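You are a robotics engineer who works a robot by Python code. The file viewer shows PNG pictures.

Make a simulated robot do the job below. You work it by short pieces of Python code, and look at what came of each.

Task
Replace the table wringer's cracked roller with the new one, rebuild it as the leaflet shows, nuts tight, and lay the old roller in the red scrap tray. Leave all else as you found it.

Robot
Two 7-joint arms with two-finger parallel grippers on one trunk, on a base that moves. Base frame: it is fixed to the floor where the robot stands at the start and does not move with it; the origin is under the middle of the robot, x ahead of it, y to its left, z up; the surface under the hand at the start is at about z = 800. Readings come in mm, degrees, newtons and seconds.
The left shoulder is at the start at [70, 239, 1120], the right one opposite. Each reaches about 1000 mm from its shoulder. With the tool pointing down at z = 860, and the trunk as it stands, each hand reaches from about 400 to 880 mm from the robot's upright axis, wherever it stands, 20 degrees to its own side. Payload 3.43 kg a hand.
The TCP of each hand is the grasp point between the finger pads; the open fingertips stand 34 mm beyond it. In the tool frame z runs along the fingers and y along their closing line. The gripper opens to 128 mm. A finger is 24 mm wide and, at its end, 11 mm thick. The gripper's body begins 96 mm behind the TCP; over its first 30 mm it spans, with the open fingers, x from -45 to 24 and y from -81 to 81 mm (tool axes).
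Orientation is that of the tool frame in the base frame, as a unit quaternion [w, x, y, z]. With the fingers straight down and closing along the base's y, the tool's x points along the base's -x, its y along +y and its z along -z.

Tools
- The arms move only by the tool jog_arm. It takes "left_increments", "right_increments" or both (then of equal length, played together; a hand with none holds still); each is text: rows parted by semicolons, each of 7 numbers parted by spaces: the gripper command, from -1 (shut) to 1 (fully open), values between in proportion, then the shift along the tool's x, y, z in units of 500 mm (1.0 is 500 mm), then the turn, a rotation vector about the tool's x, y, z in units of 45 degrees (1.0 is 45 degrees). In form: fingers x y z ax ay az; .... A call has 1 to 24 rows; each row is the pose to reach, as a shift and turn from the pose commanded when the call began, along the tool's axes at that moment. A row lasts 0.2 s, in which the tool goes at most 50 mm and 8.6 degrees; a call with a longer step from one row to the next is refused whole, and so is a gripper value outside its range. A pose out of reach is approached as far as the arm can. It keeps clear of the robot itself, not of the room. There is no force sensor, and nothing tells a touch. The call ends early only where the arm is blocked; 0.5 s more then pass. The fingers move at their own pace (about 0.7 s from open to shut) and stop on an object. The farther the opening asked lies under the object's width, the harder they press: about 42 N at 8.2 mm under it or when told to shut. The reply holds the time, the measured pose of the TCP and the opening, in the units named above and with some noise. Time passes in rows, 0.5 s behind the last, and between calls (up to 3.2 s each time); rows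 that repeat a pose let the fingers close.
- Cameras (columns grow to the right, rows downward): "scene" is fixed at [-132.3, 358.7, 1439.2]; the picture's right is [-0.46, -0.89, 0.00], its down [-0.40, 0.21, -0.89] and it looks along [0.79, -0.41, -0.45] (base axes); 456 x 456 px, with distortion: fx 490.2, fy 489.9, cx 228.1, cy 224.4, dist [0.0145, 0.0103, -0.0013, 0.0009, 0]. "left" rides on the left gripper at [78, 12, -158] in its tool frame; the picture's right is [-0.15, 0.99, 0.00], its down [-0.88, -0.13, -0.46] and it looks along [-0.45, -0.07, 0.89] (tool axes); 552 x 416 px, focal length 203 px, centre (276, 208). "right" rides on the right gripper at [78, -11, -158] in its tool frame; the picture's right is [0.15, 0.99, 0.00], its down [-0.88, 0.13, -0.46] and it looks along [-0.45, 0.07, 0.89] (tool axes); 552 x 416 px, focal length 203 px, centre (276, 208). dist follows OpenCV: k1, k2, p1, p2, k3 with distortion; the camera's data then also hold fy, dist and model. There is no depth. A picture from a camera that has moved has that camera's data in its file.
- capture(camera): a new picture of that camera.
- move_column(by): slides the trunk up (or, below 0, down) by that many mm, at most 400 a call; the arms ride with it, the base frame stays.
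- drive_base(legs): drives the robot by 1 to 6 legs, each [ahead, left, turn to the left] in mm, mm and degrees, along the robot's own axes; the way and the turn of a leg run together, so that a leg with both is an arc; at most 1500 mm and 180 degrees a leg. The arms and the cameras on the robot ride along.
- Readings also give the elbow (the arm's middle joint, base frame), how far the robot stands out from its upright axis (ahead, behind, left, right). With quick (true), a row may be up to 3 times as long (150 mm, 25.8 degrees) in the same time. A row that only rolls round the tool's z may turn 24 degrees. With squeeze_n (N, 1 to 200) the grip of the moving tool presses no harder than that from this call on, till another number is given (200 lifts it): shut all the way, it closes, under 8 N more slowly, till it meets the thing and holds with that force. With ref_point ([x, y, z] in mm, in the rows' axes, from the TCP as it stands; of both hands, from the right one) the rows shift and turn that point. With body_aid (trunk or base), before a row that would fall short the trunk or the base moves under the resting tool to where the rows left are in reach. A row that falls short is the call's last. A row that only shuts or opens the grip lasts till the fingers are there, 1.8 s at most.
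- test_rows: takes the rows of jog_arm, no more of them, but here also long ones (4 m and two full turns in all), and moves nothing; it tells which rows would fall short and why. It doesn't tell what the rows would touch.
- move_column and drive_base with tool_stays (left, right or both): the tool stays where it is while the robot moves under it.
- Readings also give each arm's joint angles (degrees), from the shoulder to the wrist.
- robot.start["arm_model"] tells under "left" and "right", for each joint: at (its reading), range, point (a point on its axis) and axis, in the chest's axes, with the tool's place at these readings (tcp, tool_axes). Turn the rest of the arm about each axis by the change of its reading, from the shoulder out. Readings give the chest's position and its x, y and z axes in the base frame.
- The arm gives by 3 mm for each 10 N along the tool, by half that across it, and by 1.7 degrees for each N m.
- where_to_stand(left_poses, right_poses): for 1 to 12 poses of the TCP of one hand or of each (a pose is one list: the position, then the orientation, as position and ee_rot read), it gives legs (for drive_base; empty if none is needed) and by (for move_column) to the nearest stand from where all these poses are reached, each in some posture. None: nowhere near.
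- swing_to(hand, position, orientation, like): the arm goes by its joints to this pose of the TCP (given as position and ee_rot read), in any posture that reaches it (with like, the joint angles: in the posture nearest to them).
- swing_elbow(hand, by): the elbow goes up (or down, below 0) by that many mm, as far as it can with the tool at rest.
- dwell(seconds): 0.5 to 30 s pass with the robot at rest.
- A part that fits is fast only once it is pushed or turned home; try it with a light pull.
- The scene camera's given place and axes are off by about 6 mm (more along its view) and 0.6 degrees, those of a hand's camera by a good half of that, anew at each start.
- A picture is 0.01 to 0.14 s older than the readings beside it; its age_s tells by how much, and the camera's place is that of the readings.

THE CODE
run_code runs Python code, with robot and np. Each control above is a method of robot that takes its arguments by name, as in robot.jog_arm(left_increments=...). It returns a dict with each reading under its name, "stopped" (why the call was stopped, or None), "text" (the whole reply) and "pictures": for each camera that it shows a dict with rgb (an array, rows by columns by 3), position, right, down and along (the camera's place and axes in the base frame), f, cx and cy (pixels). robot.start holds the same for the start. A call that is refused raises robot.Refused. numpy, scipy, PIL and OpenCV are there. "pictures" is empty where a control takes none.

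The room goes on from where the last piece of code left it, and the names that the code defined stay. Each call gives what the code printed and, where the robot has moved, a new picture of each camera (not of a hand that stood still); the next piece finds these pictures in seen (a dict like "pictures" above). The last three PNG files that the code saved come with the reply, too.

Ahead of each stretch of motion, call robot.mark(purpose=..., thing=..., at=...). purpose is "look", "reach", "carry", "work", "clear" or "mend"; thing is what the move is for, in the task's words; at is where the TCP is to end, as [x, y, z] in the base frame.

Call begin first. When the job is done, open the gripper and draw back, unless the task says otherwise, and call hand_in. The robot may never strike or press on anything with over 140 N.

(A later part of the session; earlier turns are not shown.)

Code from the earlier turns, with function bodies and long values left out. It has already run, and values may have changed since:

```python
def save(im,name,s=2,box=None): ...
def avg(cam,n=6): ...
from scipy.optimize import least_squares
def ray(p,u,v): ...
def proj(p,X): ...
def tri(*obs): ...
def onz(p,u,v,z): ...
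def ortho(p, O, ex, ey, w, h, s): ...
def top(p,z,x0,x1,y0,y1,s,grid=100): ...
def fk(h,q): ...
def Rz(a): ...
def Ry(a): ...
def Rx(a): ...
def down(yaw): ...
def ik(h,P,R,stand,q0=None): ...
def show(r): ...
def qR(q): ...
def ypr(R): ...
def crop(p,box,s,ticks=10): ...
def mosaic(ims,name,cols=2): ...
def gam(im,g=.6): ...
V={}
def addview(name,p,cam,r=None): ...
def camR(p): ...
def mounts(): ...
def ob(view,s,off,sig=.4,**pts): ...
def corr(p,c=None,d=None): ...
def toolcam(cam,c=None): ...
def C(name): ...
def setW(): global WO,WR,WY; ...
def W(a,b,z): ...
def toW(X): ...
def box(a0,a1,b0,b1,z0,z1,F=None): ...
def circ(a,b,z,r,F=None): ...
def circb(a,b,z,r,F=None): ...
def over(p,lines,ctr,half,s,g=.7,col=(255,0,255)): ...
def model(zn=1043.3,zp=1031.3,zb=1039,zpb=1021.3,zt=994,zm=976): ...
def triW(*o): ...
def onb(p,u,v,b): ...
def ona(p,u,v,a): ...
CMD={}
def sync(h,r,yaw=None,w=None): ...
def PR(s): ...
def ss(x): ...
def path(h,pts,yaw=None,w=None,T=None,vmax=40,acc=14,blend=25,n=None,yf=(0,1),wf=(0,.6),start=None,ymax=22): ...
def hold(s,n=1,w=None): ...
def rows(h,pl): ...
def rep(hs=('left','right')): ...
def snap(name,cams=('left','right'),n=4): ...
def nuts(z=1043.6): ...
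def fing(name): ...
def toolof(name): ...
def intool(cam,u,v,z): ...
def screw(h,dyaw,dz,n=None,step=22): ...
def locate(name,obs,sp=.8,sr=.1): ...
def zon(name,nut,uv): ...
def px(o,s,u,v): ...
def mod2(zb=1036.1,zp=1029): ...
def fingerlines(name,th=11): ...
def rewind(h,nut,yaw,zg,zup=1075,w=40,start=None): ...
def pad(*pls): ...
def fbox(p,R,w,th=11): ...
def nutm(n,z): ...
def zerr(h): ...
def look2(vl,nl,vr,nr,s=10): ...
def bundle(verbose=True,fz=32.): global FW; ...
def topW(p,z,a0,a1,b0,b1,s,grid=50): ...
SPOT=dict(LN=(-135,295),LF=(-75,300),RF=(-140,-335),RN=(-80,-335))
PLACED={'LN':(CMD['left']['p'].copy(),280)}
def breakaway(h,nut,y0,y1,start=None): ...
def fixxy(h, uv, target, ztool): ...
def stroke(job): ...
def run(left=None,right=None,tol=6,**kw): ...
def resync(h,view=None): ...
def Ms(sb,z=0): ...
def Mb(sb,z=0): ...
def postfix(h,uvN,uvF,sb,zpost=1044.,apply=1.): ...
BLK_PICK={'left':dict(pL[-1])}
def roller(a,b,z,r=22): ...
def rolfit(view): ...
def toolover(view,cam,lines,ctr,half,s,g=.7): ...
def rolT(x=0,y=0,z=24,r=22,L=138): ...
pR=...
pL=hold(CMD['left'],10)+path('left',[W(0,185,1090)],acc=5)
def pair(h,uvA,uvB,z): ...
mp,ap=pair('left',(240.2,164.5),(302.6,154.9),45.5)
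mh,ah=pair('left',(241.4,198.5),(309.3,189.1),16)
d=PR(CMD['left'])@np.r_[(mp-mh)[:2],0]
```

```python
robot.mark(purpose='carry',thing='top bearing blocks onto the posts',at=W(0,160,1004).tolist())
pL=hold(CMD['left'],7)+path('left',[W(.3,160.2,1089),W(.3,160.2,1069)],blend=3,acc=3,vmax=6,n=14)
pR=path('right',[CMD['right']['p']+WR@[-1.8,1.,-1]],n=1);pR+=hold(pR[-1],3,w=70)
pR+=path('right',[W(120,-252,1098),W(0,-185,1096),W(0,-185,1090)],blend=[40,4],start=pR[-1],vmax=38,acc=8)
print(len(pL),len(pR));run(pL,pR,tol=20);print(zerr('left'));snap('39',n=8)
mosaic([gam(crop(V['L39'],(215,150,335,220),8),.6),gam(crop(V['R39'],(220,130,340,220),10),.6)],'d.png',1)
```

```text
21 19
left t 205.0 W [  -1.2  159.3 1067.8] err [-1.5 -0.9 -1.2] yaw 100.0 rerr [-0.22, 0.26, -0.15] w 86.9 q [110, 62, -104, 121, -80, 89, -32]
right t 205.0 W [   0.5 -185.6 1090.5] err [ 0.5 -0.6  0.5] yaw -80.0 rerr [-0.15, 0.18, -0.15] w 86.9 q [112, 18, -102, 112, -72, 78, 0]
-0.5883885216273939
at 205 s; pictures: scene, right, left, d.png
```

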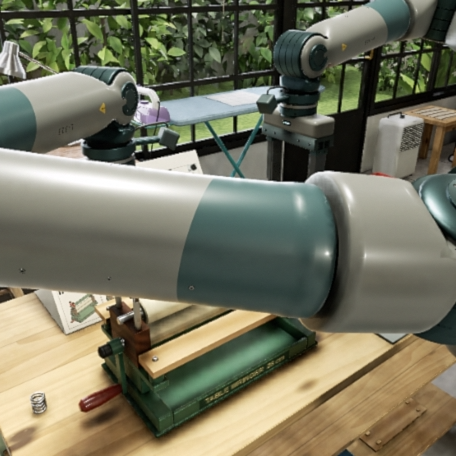

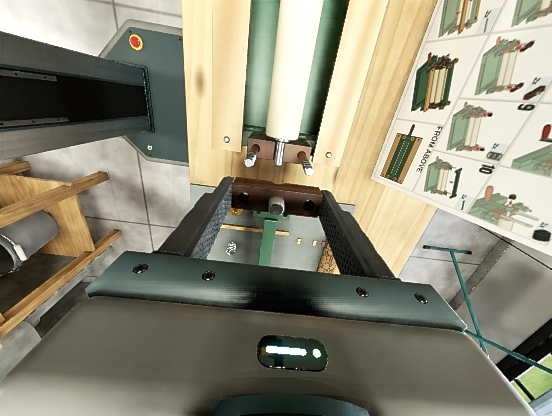

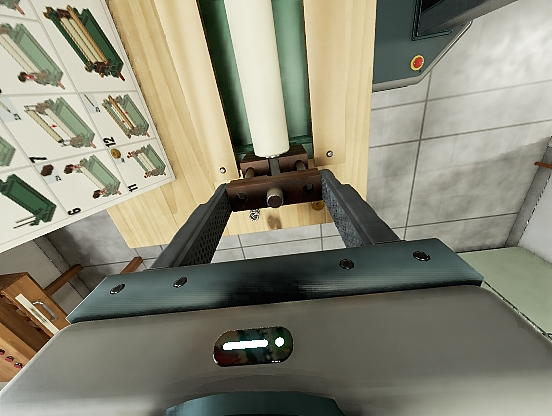

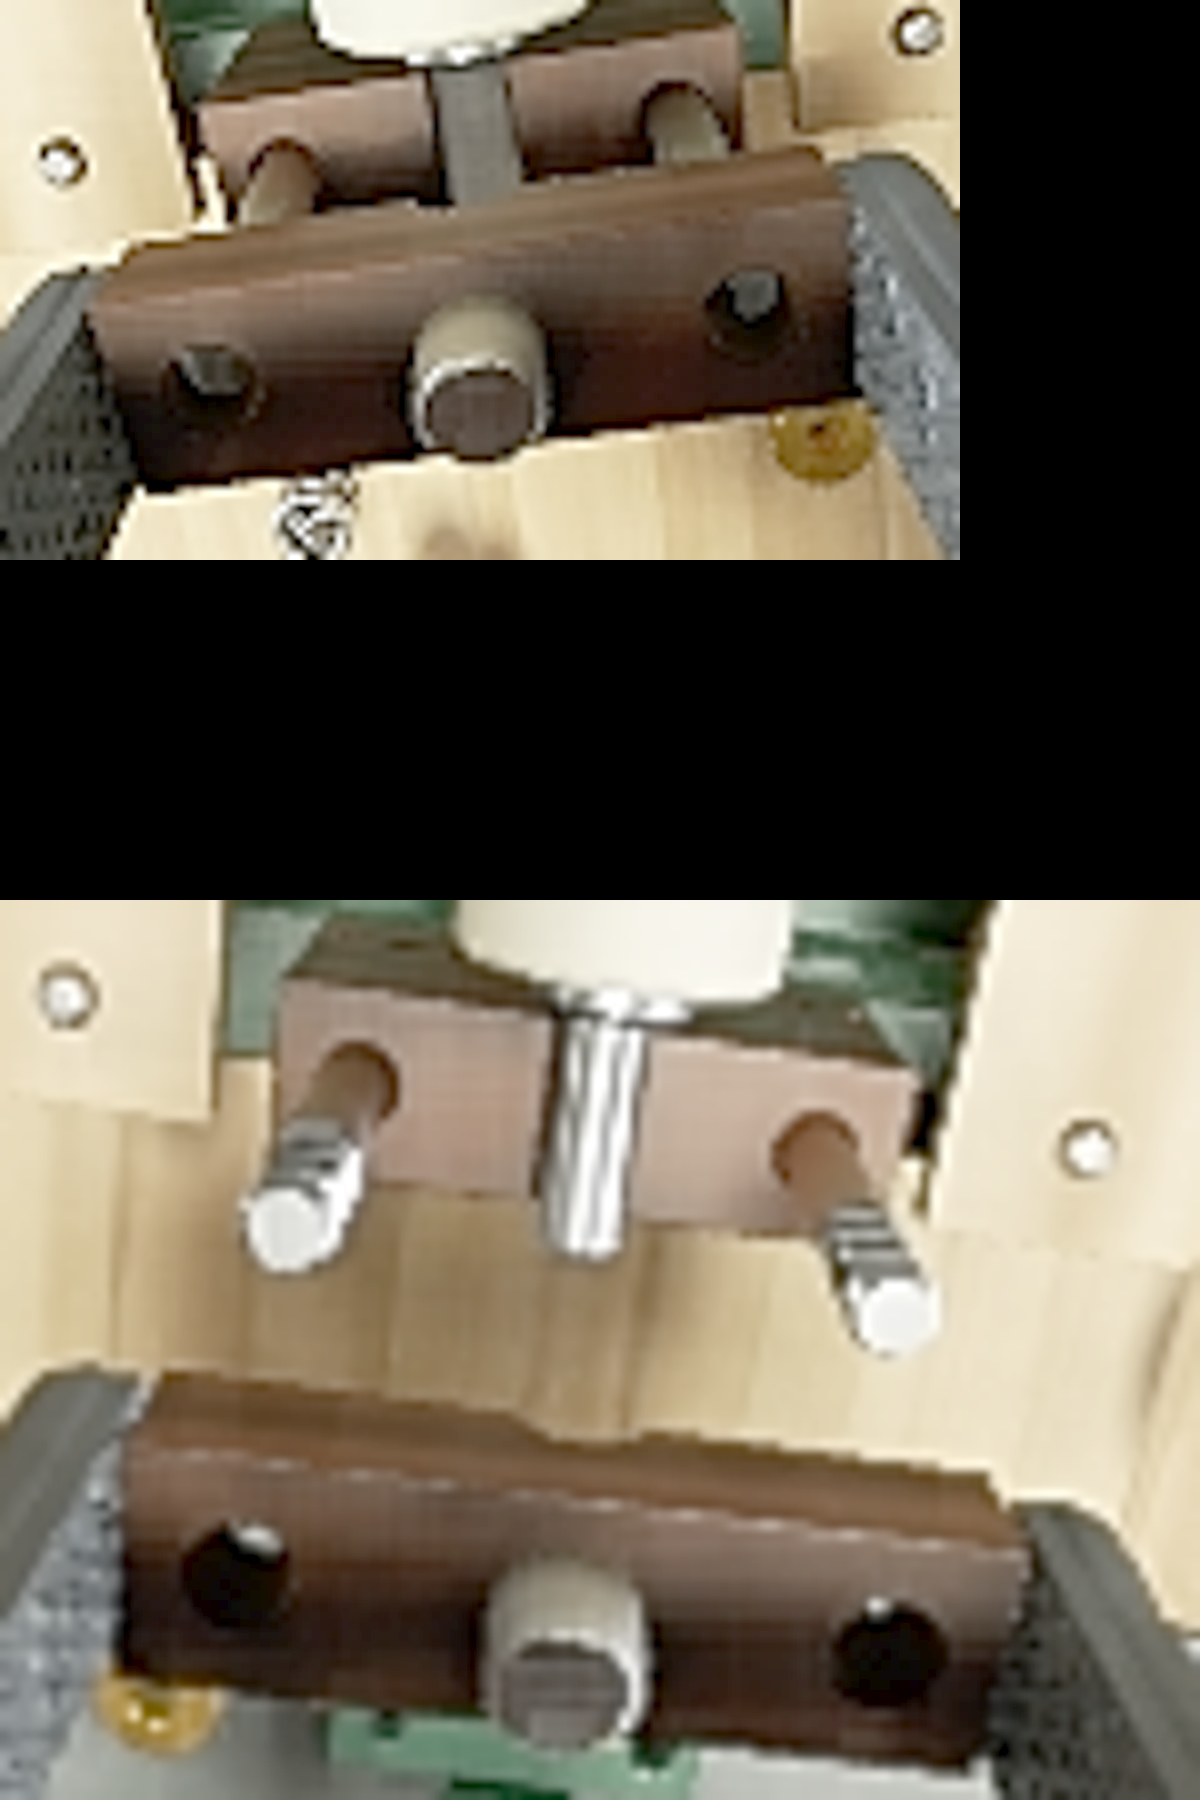

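```python
mp,ap=pair('right',(248.8,162.7),(309.2,171.4),46.5);mh,ah=pair('right',(243.6,197.4),(309,205.7),17)
d=PR(CMD['right'])@np.r_[(mp-mh)[:2],0];tg=toW(CMD['right']['p']+d);print(tg,ap-ah)
assert np.hypot(tg[0],tg[1]+160)<3
pR=path('right',[W(tg[0],tg[1],1089),W(tg[0],tg[1],1069)],blend=3,acc=3,vmax=6)
pL=path('left',[W(.3,160.2,1001.5)],acc=3,vmax=9)
run(pL,pR,tol=20);print(zerr('left'),zerr('right'));snap('40',n=6)
mosaic([gam(crop(V['L40'],(215,150,335,220),7),.6),gam(crop(V['R40'],(220,150,340,220),7),.6)],'d.png',2)
```

```text
mid [24.87, -1.12, 46.5] len 63.20 ang 0.05 z from len 49.1
 mid [-0.8, -0.17, 17.0] len 63.53 ang 0.40 z from len 18.3
[  -0.9 -159.3 1090. ] -0.3511462352591448
left t 207.4 W [  -1.2  160.1 1003.8] err [-1.5 -0.1  2.3] yaw 100.0 rerr [-0.13, 0.34, -0.15] w 86.9 q [104, 62, -107, 122, -87, 83, -31]
right t 207.4 W [  -1.  -158.7 1068.9] err [-0.1  0.7 -0.1] yaw -80.0 rerr [0.07, -0.09, 0.01] w 87.0 q [110, 14, -104, 110, -74, 76, 2]
3.535648360319442 -0.3536484718460997
at 207 s; pictures: scene, right, left, d.png
```

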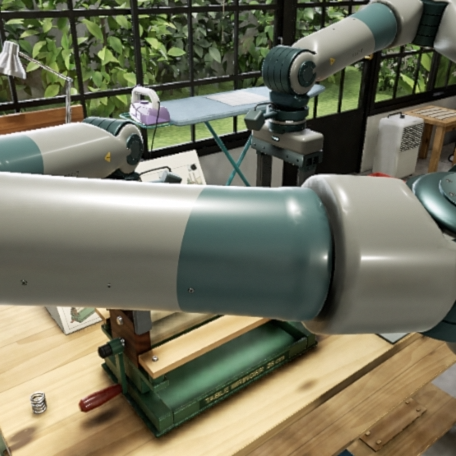

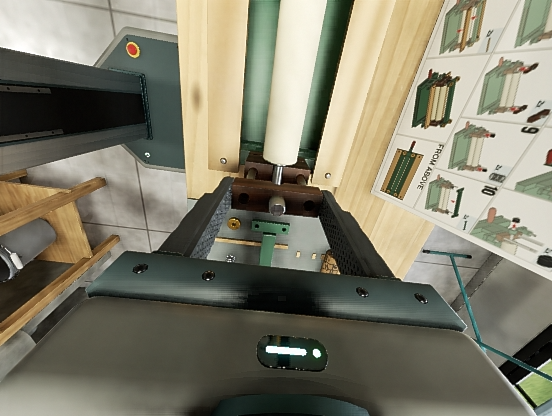

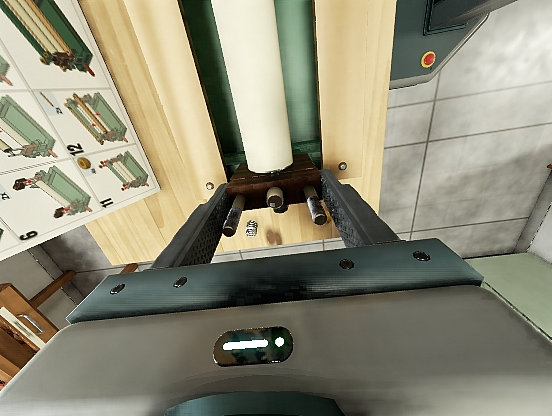

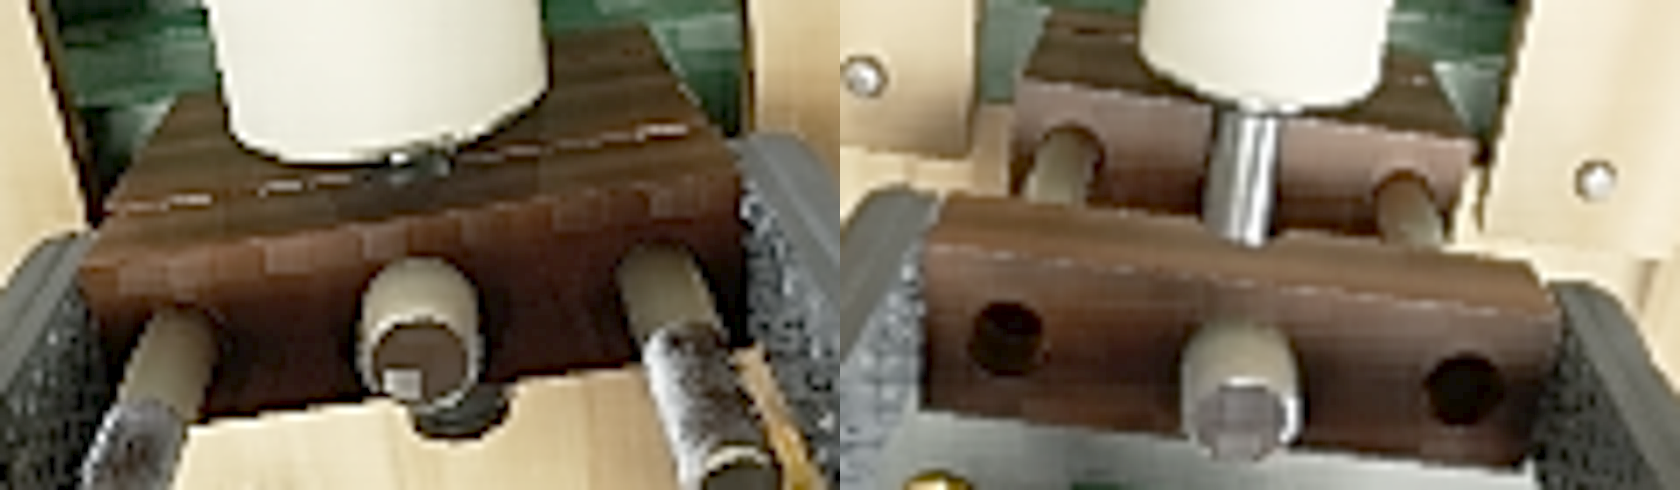

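```python
robot.mark(purpose='reach',thing='spring (left); right block home',at=W(*SPOT['SL'],849).tolist())
pR=path('right',[W(tg[0],tg[1],1002.5)],acc=3,vmax=9)
pL=hold(CMD['left'],2,w=104)
pL+=path('left',[W(0,160,1045),W(70.6,300,1030),W(70.6,299.9,849)],yaw=WY,w=40,blend=[25,80],start=pL[-1],vmax=32,acc=8,yf=(.3,.75),wf=(.3,.6))
run(pL,pR,tol=8);print(zerr('left'),zerr('right'));snap('41',n=6)
mosaic([gam(crop(V['L41'],(240,150,310,220),7),.7),gam(crop(V['L27'],(240,150,310,220),7),.7),gam(crop(V['R41'],(220,150,340,220),6),.6)],'d.png',3)
```

```text
left t 211.1 W [ 69.  300.  849.2] err [-1.6  0.1  0.2] yaw 10.0 rerr [-0.21, 0.25, 0.02] w 39.7 q [87, 64, -110, 95, -94, 67, -148]
right t 211.1 W [   0.8 -157.7 1006.6] err [1.7 1.7 4.1] yaw -80.0 rerr [-0.13, -0.56, 0.01] w 87.0 q [106, 13, -108, 111, -81, 71, 4]
-0.2812277069302809 3.786060204964542
at 211 s; pictures: scene, right, left
```

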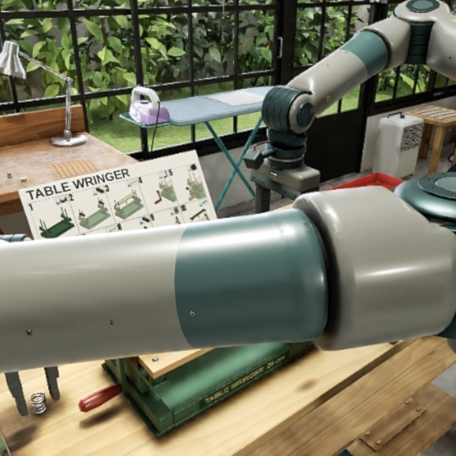

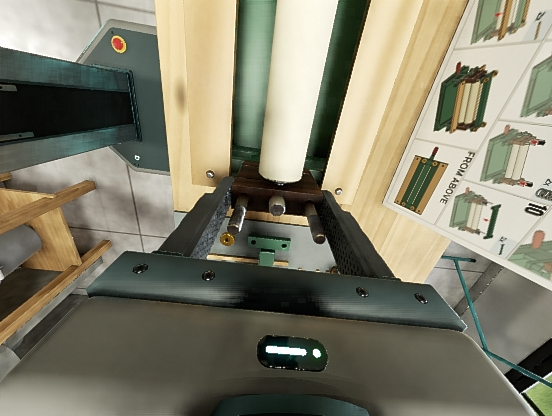

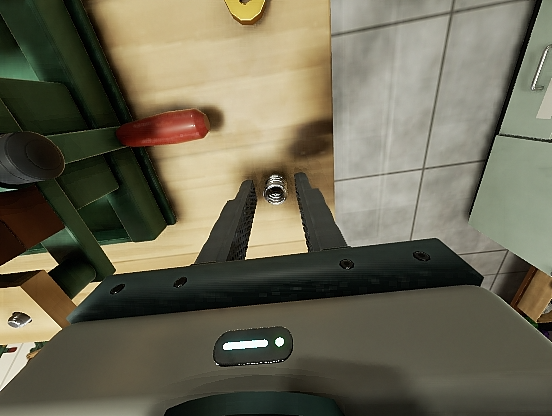

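```python
mosaic([gam(crop(V['L41'],(250,160,300,215),8),.7),gam(crop(V['L27'],(250,160,300,215),8),.7)],'d.png',2)
mosaic([gam(crop(V['R41'],(220,160,340,230),8),.5)],'e.png',1)
```

```text
at 211 s; pictures: d.png, e.png
```

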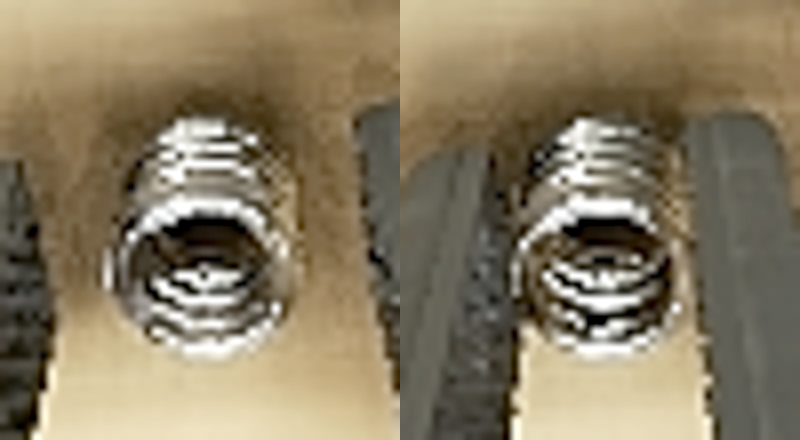

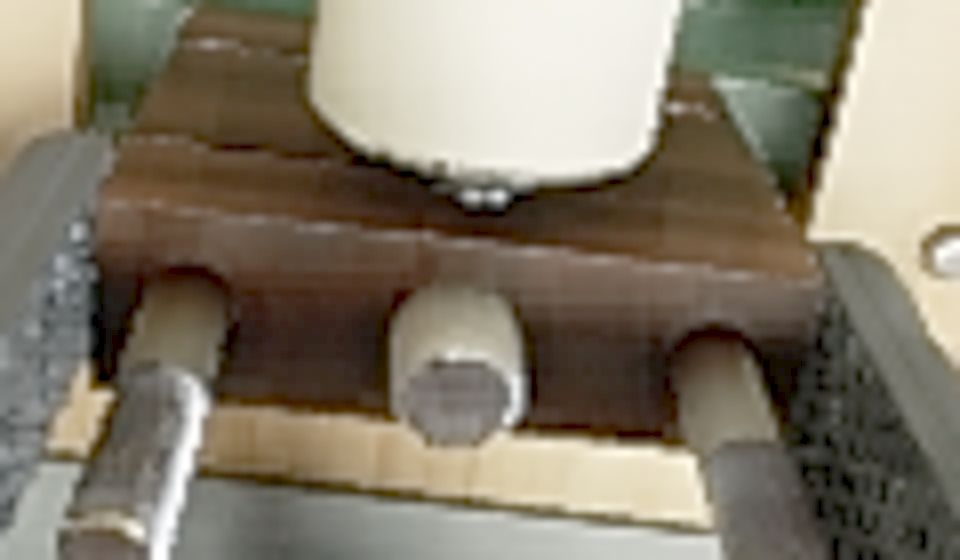

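```python
robot.mark(purpose='carry',thing='springs onto their pegs',at=W(0,160,1036).tolist())
pL=hold(CMD['left'],2,w=15)
pL+=path('left',[W(70,300,1085),W(.5,159.6,1090),W(.5,159.6,1070)],blend=[70,10],start=pL[-1],vmax=36,acc=8)
pR=hold(CMD['right'],2,w=104)
pR+=path('right',[W(0,-160,1050),W(-65,-450,1050),W(-80,-455,857.5)],yaw=WY,w=40,blend=[25,90],start=pR[-1],vmax=36,acc=8,yf=(.25,.7),wf=(.25,.55))
run(pL,pR);snap('42',n=6)
mosaic([gam(crop(V['L42'],(250,130,305,230),8),.7),gam(crop(V['L26'],(250,130,305,230),8),.7),gam(crop(V['R42'],(250,160,305,220),8),.7),gam(crop(V['R28'],(250,160,305,220),8),.7)],'d.png',4)
mosaic([gam(crop(V[k],(0,160,90,260),8),.5) for k in('L25','L42')],'e.png',2)
```

```text
left t 216.8 W [   0.5  159.2 1069.3] err [-0.  -0.4 -0.7] yaw 10.0 rerr [0.25, 0.21, -0.1] w 22.2 q [107, 62, -101, 122, -81, 90, -122]
right t 216.8 W [ -78.3 -454.5  858. ] err [1.7 0.5 0.5] yaw 10.0 rerr [-0.25, -0.21, -0.1] w 40.4 q [89, 57, -118, 133, -111, 70, -100]
at 217 s; pictures: scene, right, left, d.png, e.png
```

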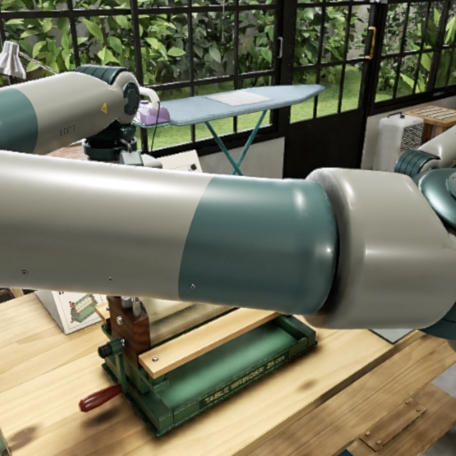

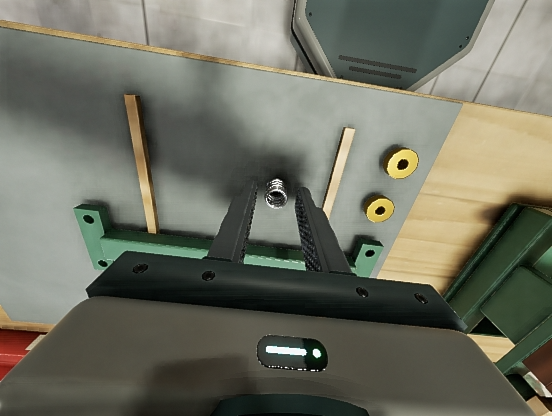

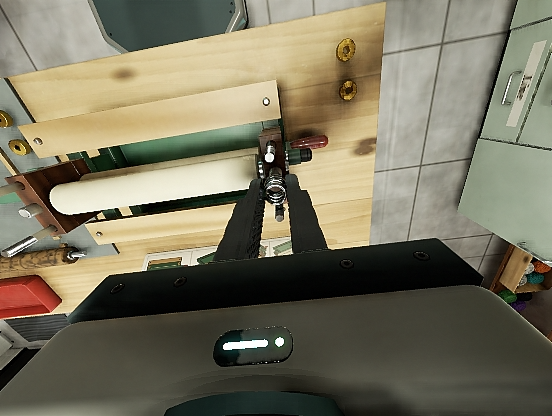

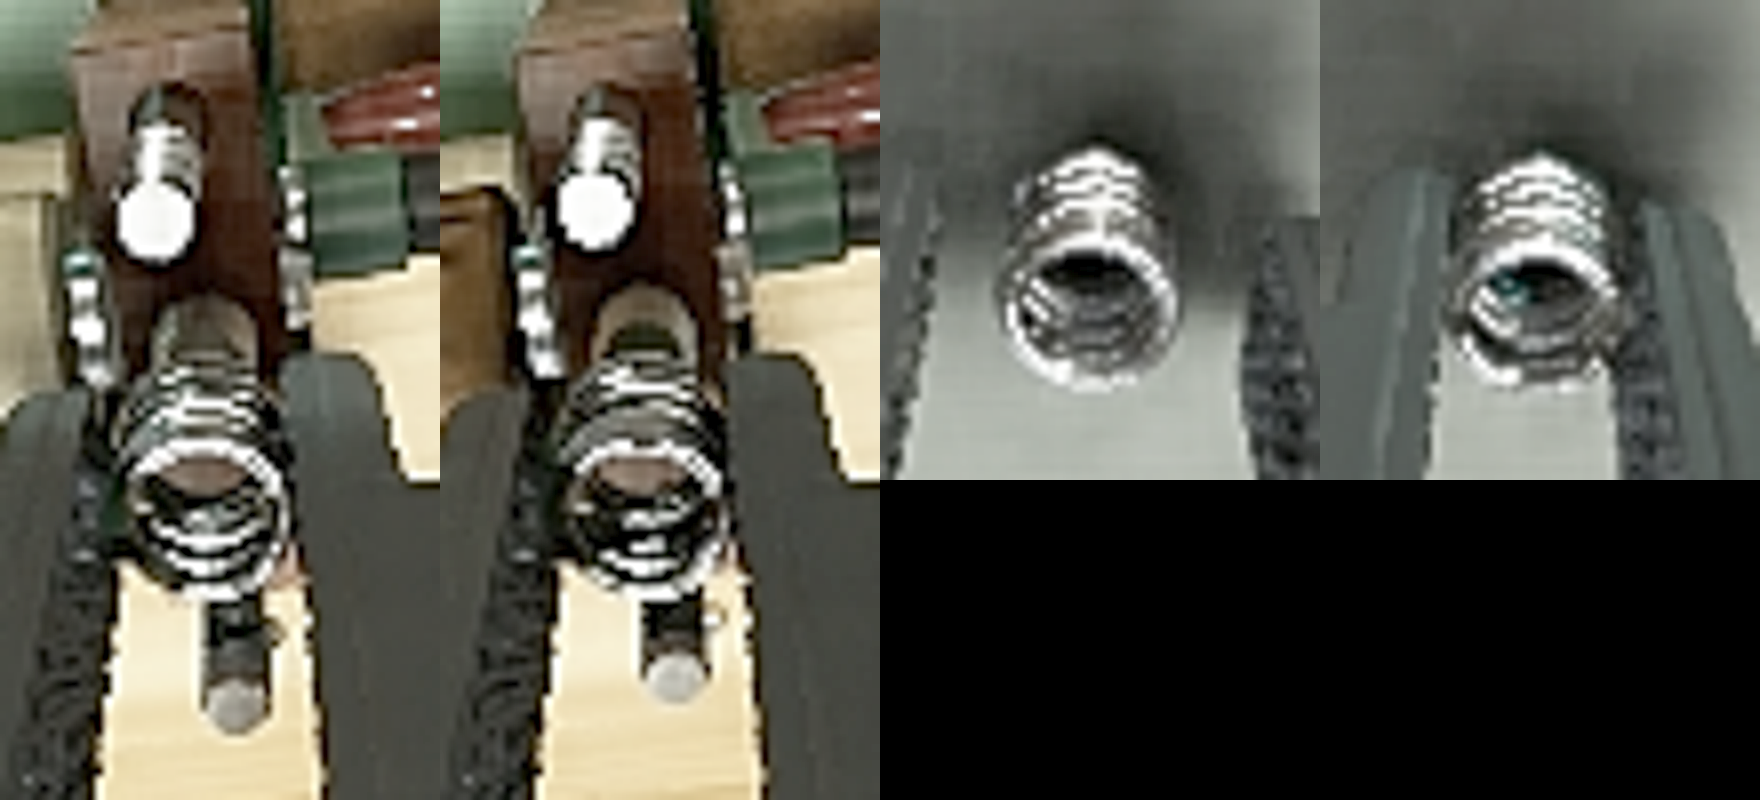

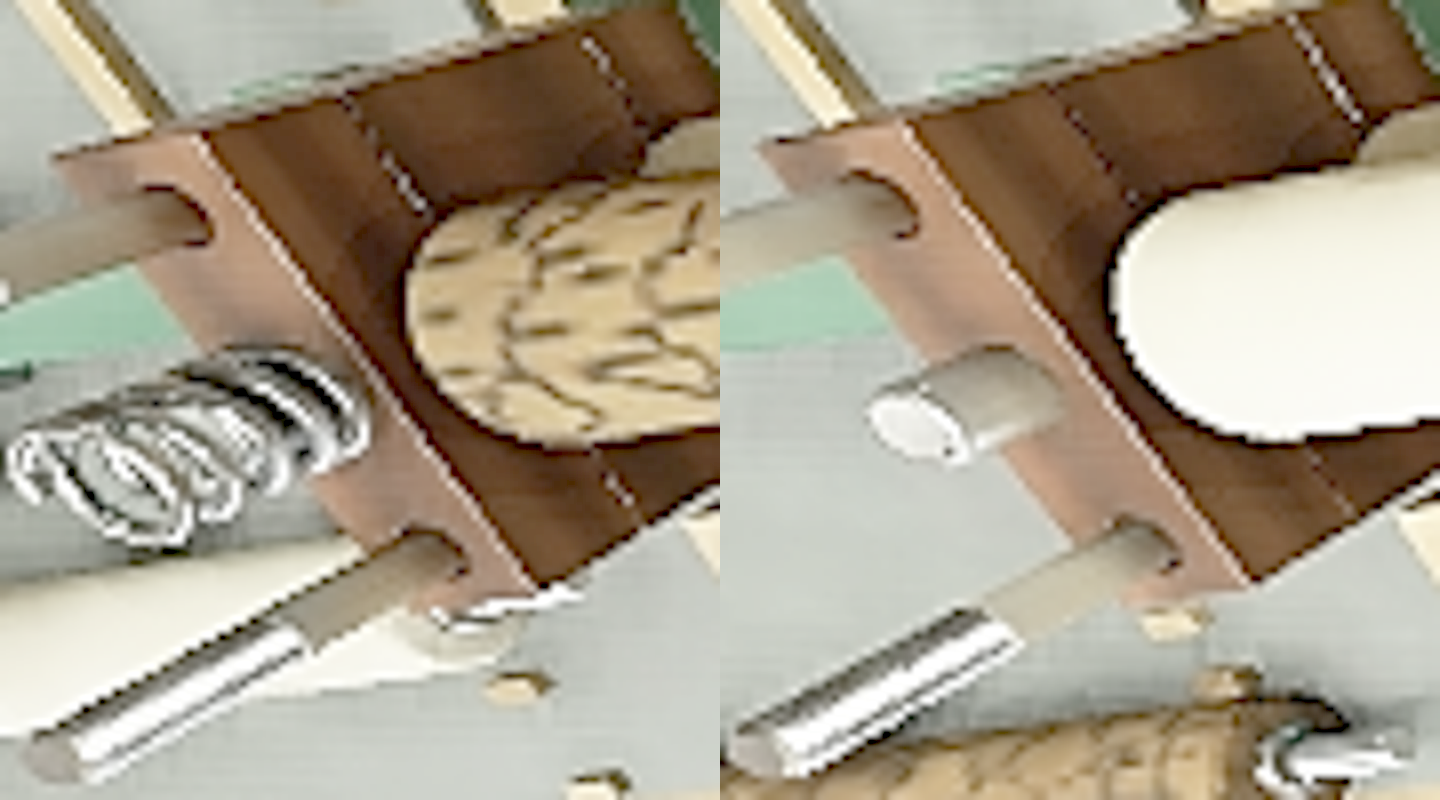

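```python
mp,_=pair('left',(269.6,157.5),(279.6,217.9),25.5);print('L26');pair('left',(269.6,156.4),(279.4,214.75),36)
sp=intool('left',276.0,195,17);print(sp)
d=PR(CMD['left'])@np.r_[(mp-sp*[1,0,0])[:2],0];tg=toW(CMD['left']['p']+d);print(tg)
assert np.hypot(tg[0],tg[1]-160)<2.5
pL=path('left',[W(tg[0],tg[1],1068),W(tg[0],tg[1],1034.5)],blend=1,acc=2,vmax=4)
pR=path('right',[W(-80.8,-455,857)],n=1);pR+=hold(pR[-1],2,w=15)
pR+=path('right',[W(-65,-445,1085),W(0,-160,1092),W(0,-160,1070)],blend=[90,12],start=pR[-1],vmax=38,acc=8)
pL=hold(CMD['left'],4)+pL
run(pL,pR,tol=25);print(zerr('left'));snap('43',n=6)
mosaic([gam(crop(V['L43'],(250,130,305,240),7),.7),gam(crop(V['R43'],(250,130,305,240),7),.7)],'d.png',2)
```

```text
mid [0.57, 0.16, 25.5] len 63.08 ang -89.94 z from len 28.2
L26
 mid [-1.13, -0.33, 36.0] len 63.80 ang -89.79 z from len 36.6
[-1.3  0.9 17. ]
[  -1.3  159.8 1070. ]
left t 222.3 W [  -1.3  161.4 1036. ] err [-0.   1.6  1.5] yaw 10.0 rerr [0.0, 0.0, -0.1] w 22.2 q [105, 63, -104, 123, -85, 86, -121]
right t 222.3 W [   2.  -158.8 1071.5] err [2.  1.2 1.5] yaw 10.0 rerr [-0.24, -0.09, -0.1] w 22.1 q [108, 15, -101, 110, -76, 78, -88]
1.6754528478813882
at 222 s; pictures: scene, right, left, d.png
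```

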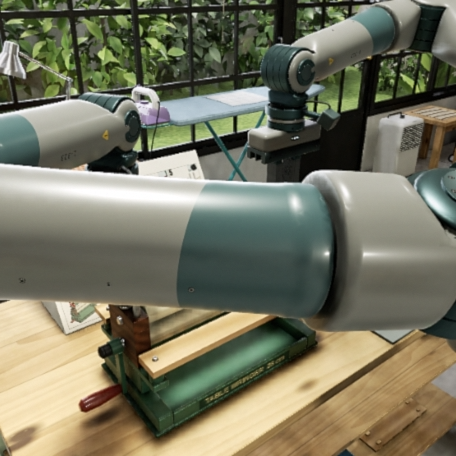

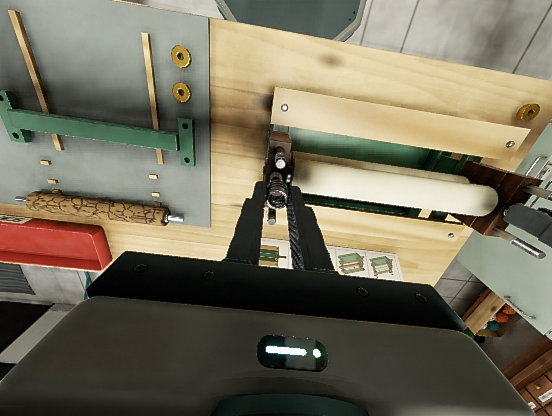

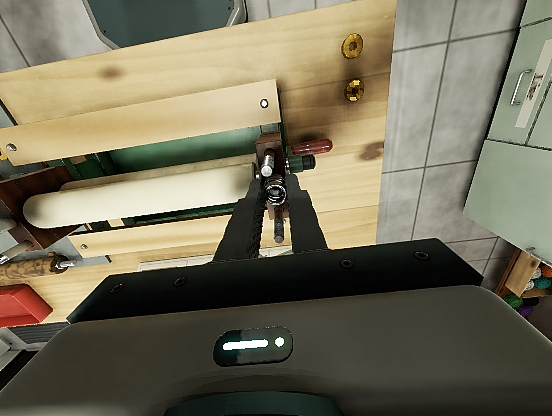

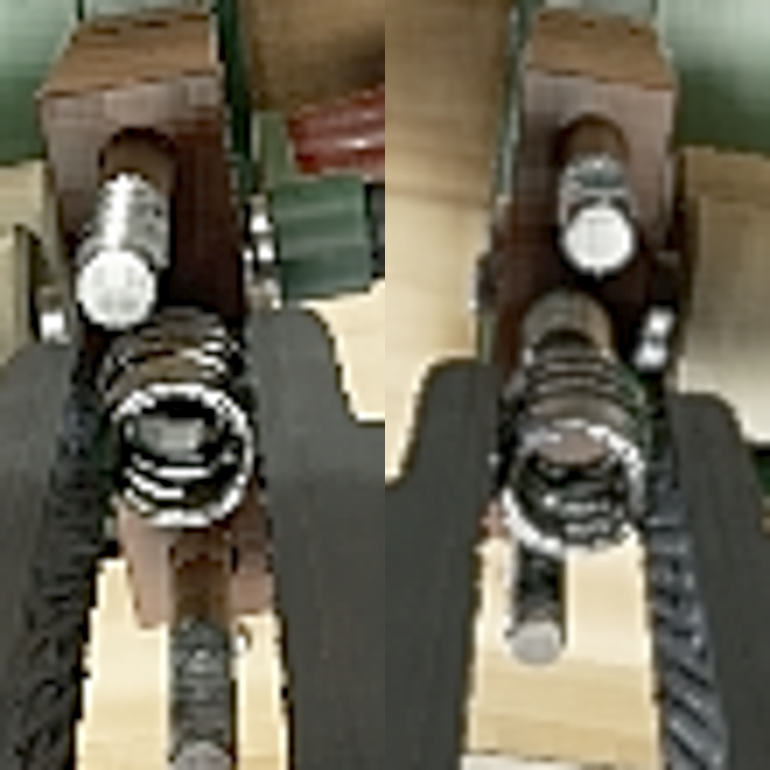

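```python
mp,_=pair('right',(280.6,164.0),(271.4,221.4),27)
sp=intool('right',277.4,200,18);print(sp)
d=PR(CMD['right'])@np.r_[(mp-sp*[1,0,0])[:2],0];tg=toW(CMD['right']['p']+d);print(tg)
assert np.hypot(tg[0],tg[1]+160)<3
pR=path('right',[W(tg[0],tg[1],1068),W(tg[0],tg[1],1034.5)],blend=1,acc=2,vmax=4)
pL=hold(CMD['left'],2,w=38)
pL+=path('left',[W(0,160,1100),W(-130,295,1085),W(-134.5,295,868)],yaw=WY+90,w=44,blend=[18,70],start=pL[-1],vmax=36,acc=8,yf=(.3,.8),wf=(.3,.6))
run(pL,pR,tol=25);print(zerr('right'));snap('44',n=6)
mosaic([over(C('L44'),circ(-135,295,815,15),(275,180),(35,35),8,.7),gam(crop(V['R44'],(250,130,305,250),5),.7)],'d.png',2)
```

```text
mid [1.94, -1.52, 27.0] len 62.68 ang -90.05 z from len 30.9
[ 0.5  0.4 18. ]
[  -1.4 -161.5 1070. ]
left t 227.7 W [-136.3  295.   868. ] err [-1.8 -0.   0. ] yaw 100.0 rerr [-0.13, 0.34, -0.31] w 43.3 q [86, 88, -112, 130, -107, 70, -46]
right t 227.7 W [  -0.2 -163.5 1037.9] err [ 1.2 -2.   3.4] yaw 10.0 rerr [-0.13, -0.22, -0.1] w 22.1 q [106, 15, -103, 111, -79, 76, -87]
3.285412564498529
box (240, 145, 310, 215) s 8
at 228 s; pictures: scene, right, left, d.png
```

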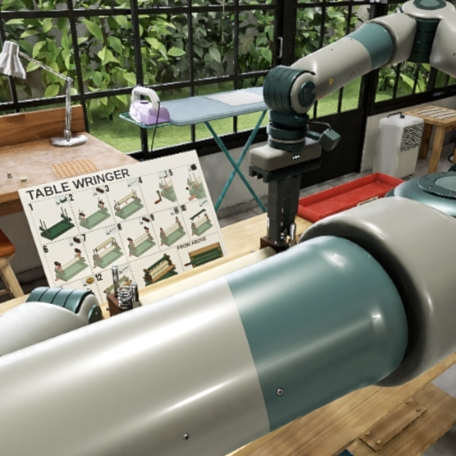

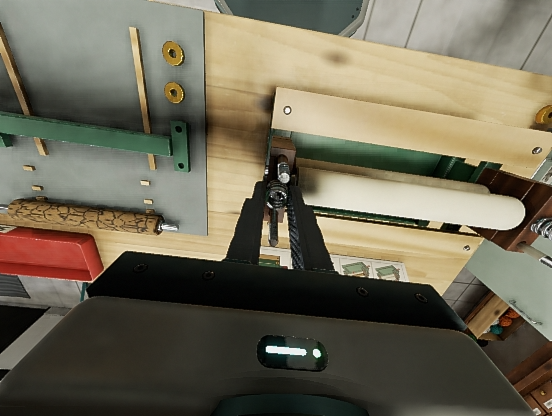

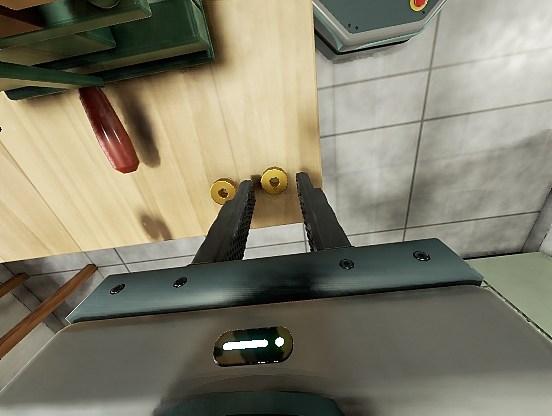

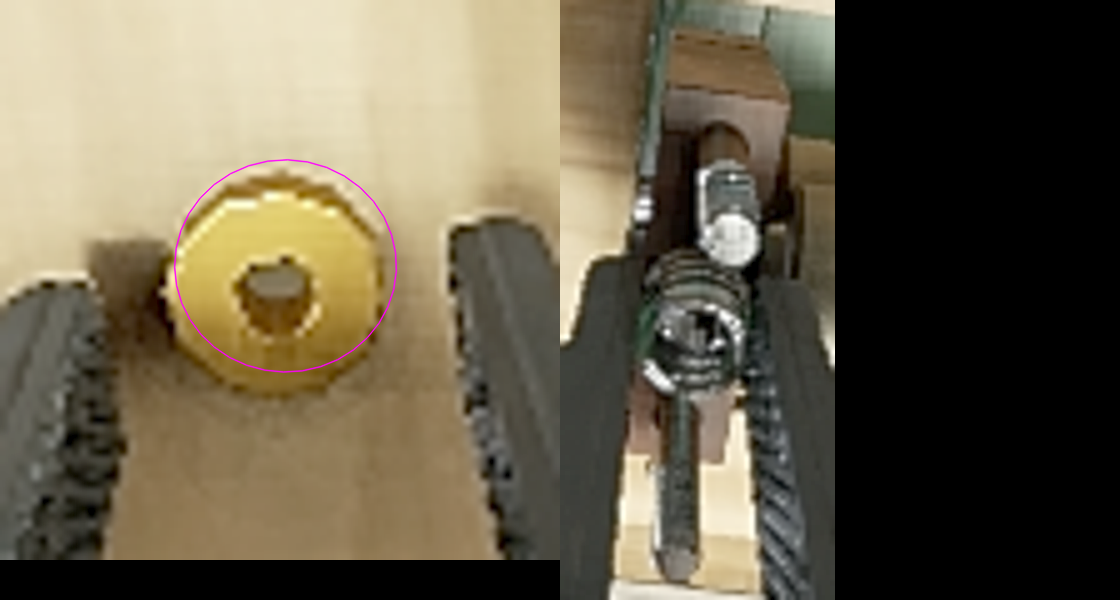

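```python
x=intool('left',274.5,182.1,53);print(x);tg=toW(CMD['left']['p']+PR(CMD['left'])@np.r_[x[:2],0]);print(tg)
robot.mark(purpose='reach',thing='bridge (and first nut)',at=W(10,-494,846).tolist())
pL=path('left',[W(tg[0],tg[1],842.5)],acc=6);pL+=hold(pL[-1],2,w=20)
pL+=path('left',[W(tg[0],tg[1],1085),W(0,265,1110)],blend=70,start=pL[-1],vmax=34,acc=8)
pR=hold(CMD['right'],2,w=38)
pR+=path('right',[W(0,-160,1100),W(10,-494,1085),W(9.5,-494,845.5)],yaw=WY-90,w=50,blend=[18,90],start=pR[-1],vmax=40,acc=8,yf=(.25,.8),wf=(.3,.6))
print(len(pL),len(pR));run(pL,pR);snap('45',n=8)
mosaic([gam(crop(V[k],(270,0,400,70),7),.6) for k in('R24','R25','R45')],'d.png',1)
mosaic([gam(crop(V[k],(235,150,320,270),5),.5) for k in('R24','R25','R45')],'e.png',3)
```

```text
[-1.3 -0.9 53. ]
[-133.6  296.3  868. ]
22 22
left t 233.2 W [  -0.6  265.7 1109.6] err [-0.6  0.7 -0.4] yaw 100.0 rerr [-0.15, 0.18, -0.31] w 28.7 q [104, 72, -90, 114, -81, 100, -48]
right t 233.2 W [  11.2 -494.4  847.7] err [ 1.7 -0.4  2.2] yaw -80.0 rerr [0.16, -0.01, -0.06] w 50.0 q [92, 55, -120, 115, -102, 64, -27]
at 233 s; pictures: scene, right, left, d.png, e.png
```

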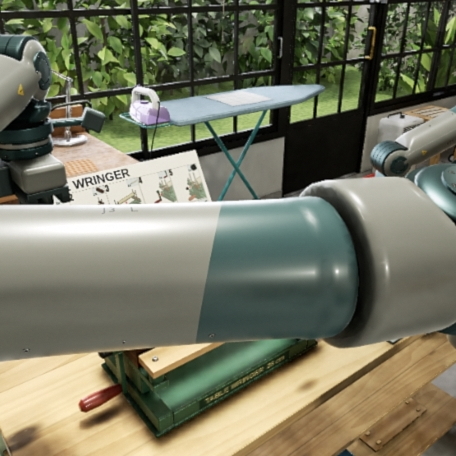

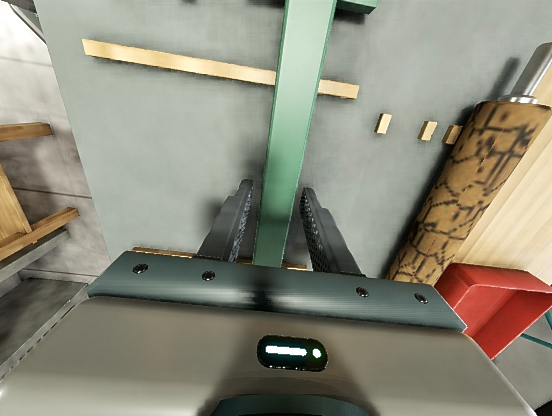

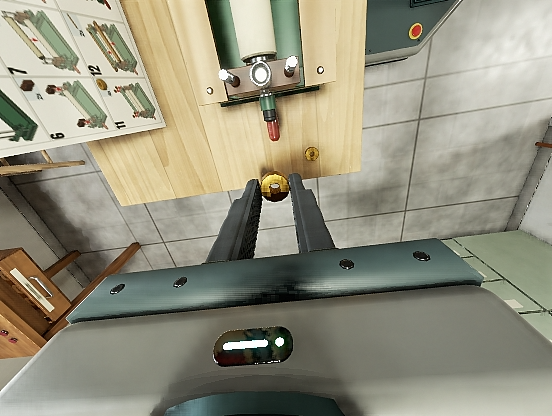

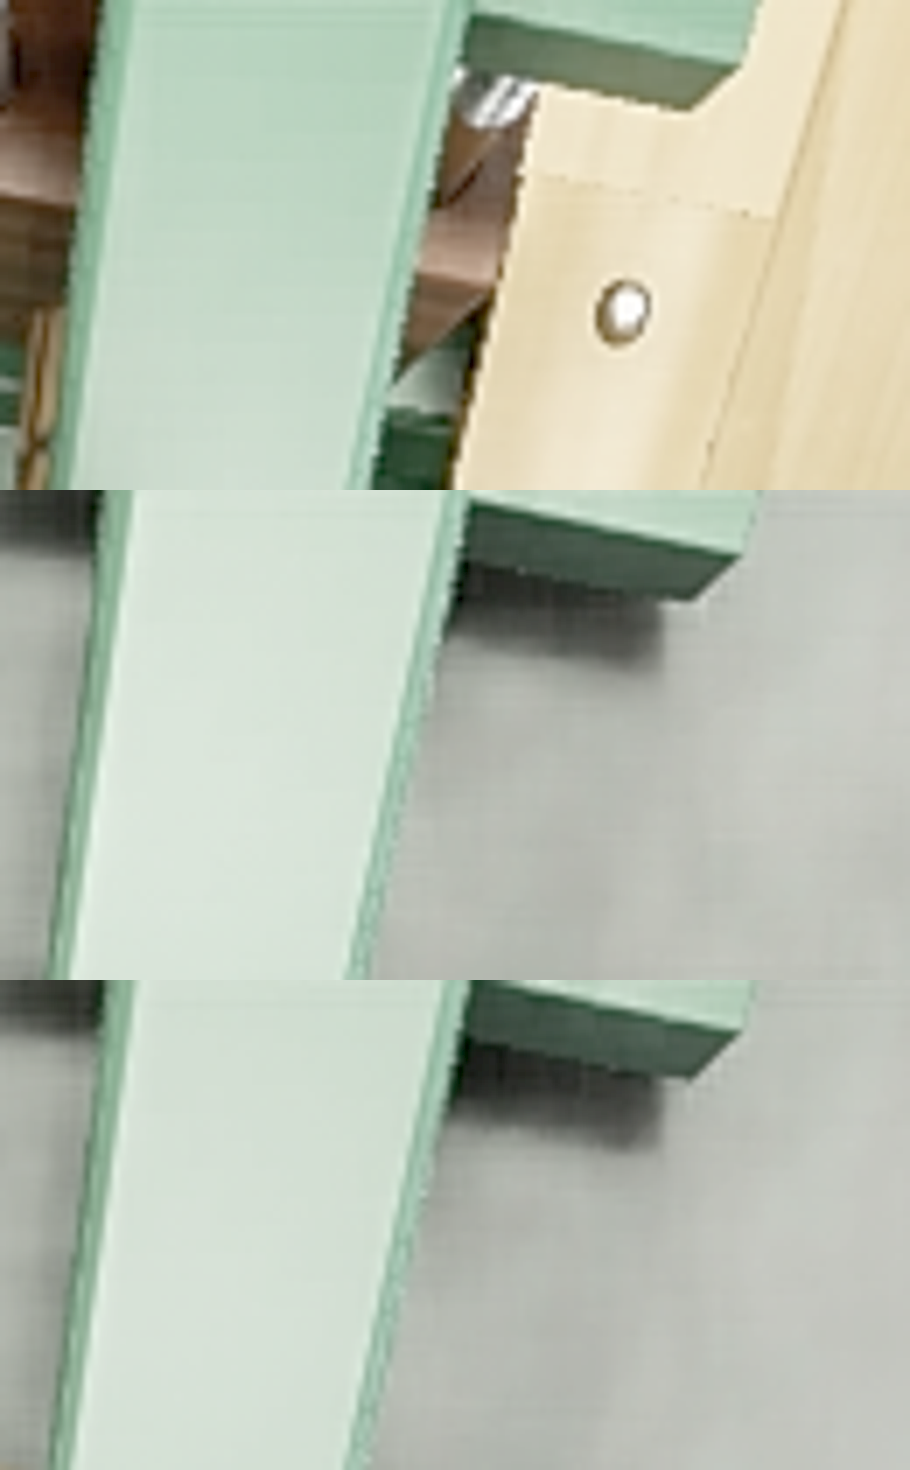

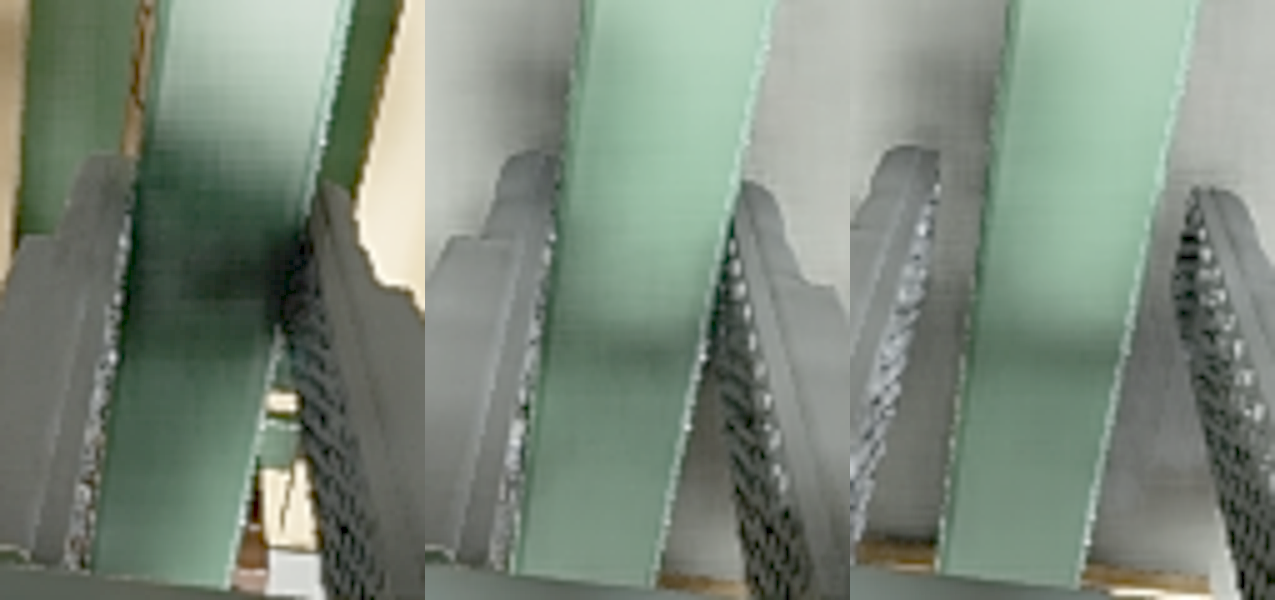

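```python
robot.mark(purpose='carry',thing='bridge onto the posts',at=W(0,0,1049).tolist())
pR=path('right',[W(9.5,-493.1,844.8)],n=1);pR+=hold(pR[-1],2,w=0)
pR+=path('right',[W(9.5,-485,1108),W(0,0,1108),W(0,0,1077)],blend=[70,16],start=pR[-1],vmax=44,acc=9)
print(len(pR));run(right=pR);snap('46',n=8);addview('S46',avg('scene',4),'scene')
mosaic([gam(crop(V['L46'],(200,40,330,110),8),.6),gam(crop(V['L45'],(200,40,330,110),8),.6)],'d.png',1)
mosaic([gam(crop(V[k],(210,0,400,260),4),.6) for k in('R24','R46')],'e.png',2)
```

```text
25
right t 236.6 W [   8.8 -392.2 1109.2] err [1.1 0.5 1.2] yaw -80.0 rerr [0.01, 0.16, -0.06] w 31.7 q [117, 46, -107, 120, -73, 83, -19]
right t 239.6 W [   0.5    1.9 1077.1] err [0.5 1.9 0.1] yaw -80.0 rerr [0.01, 0.16, 0.01] w 31.7 q [110, -7, -102, 89, -69, 76, 1]
at 240 s; pictures: scene, right, d.png, e.png
```

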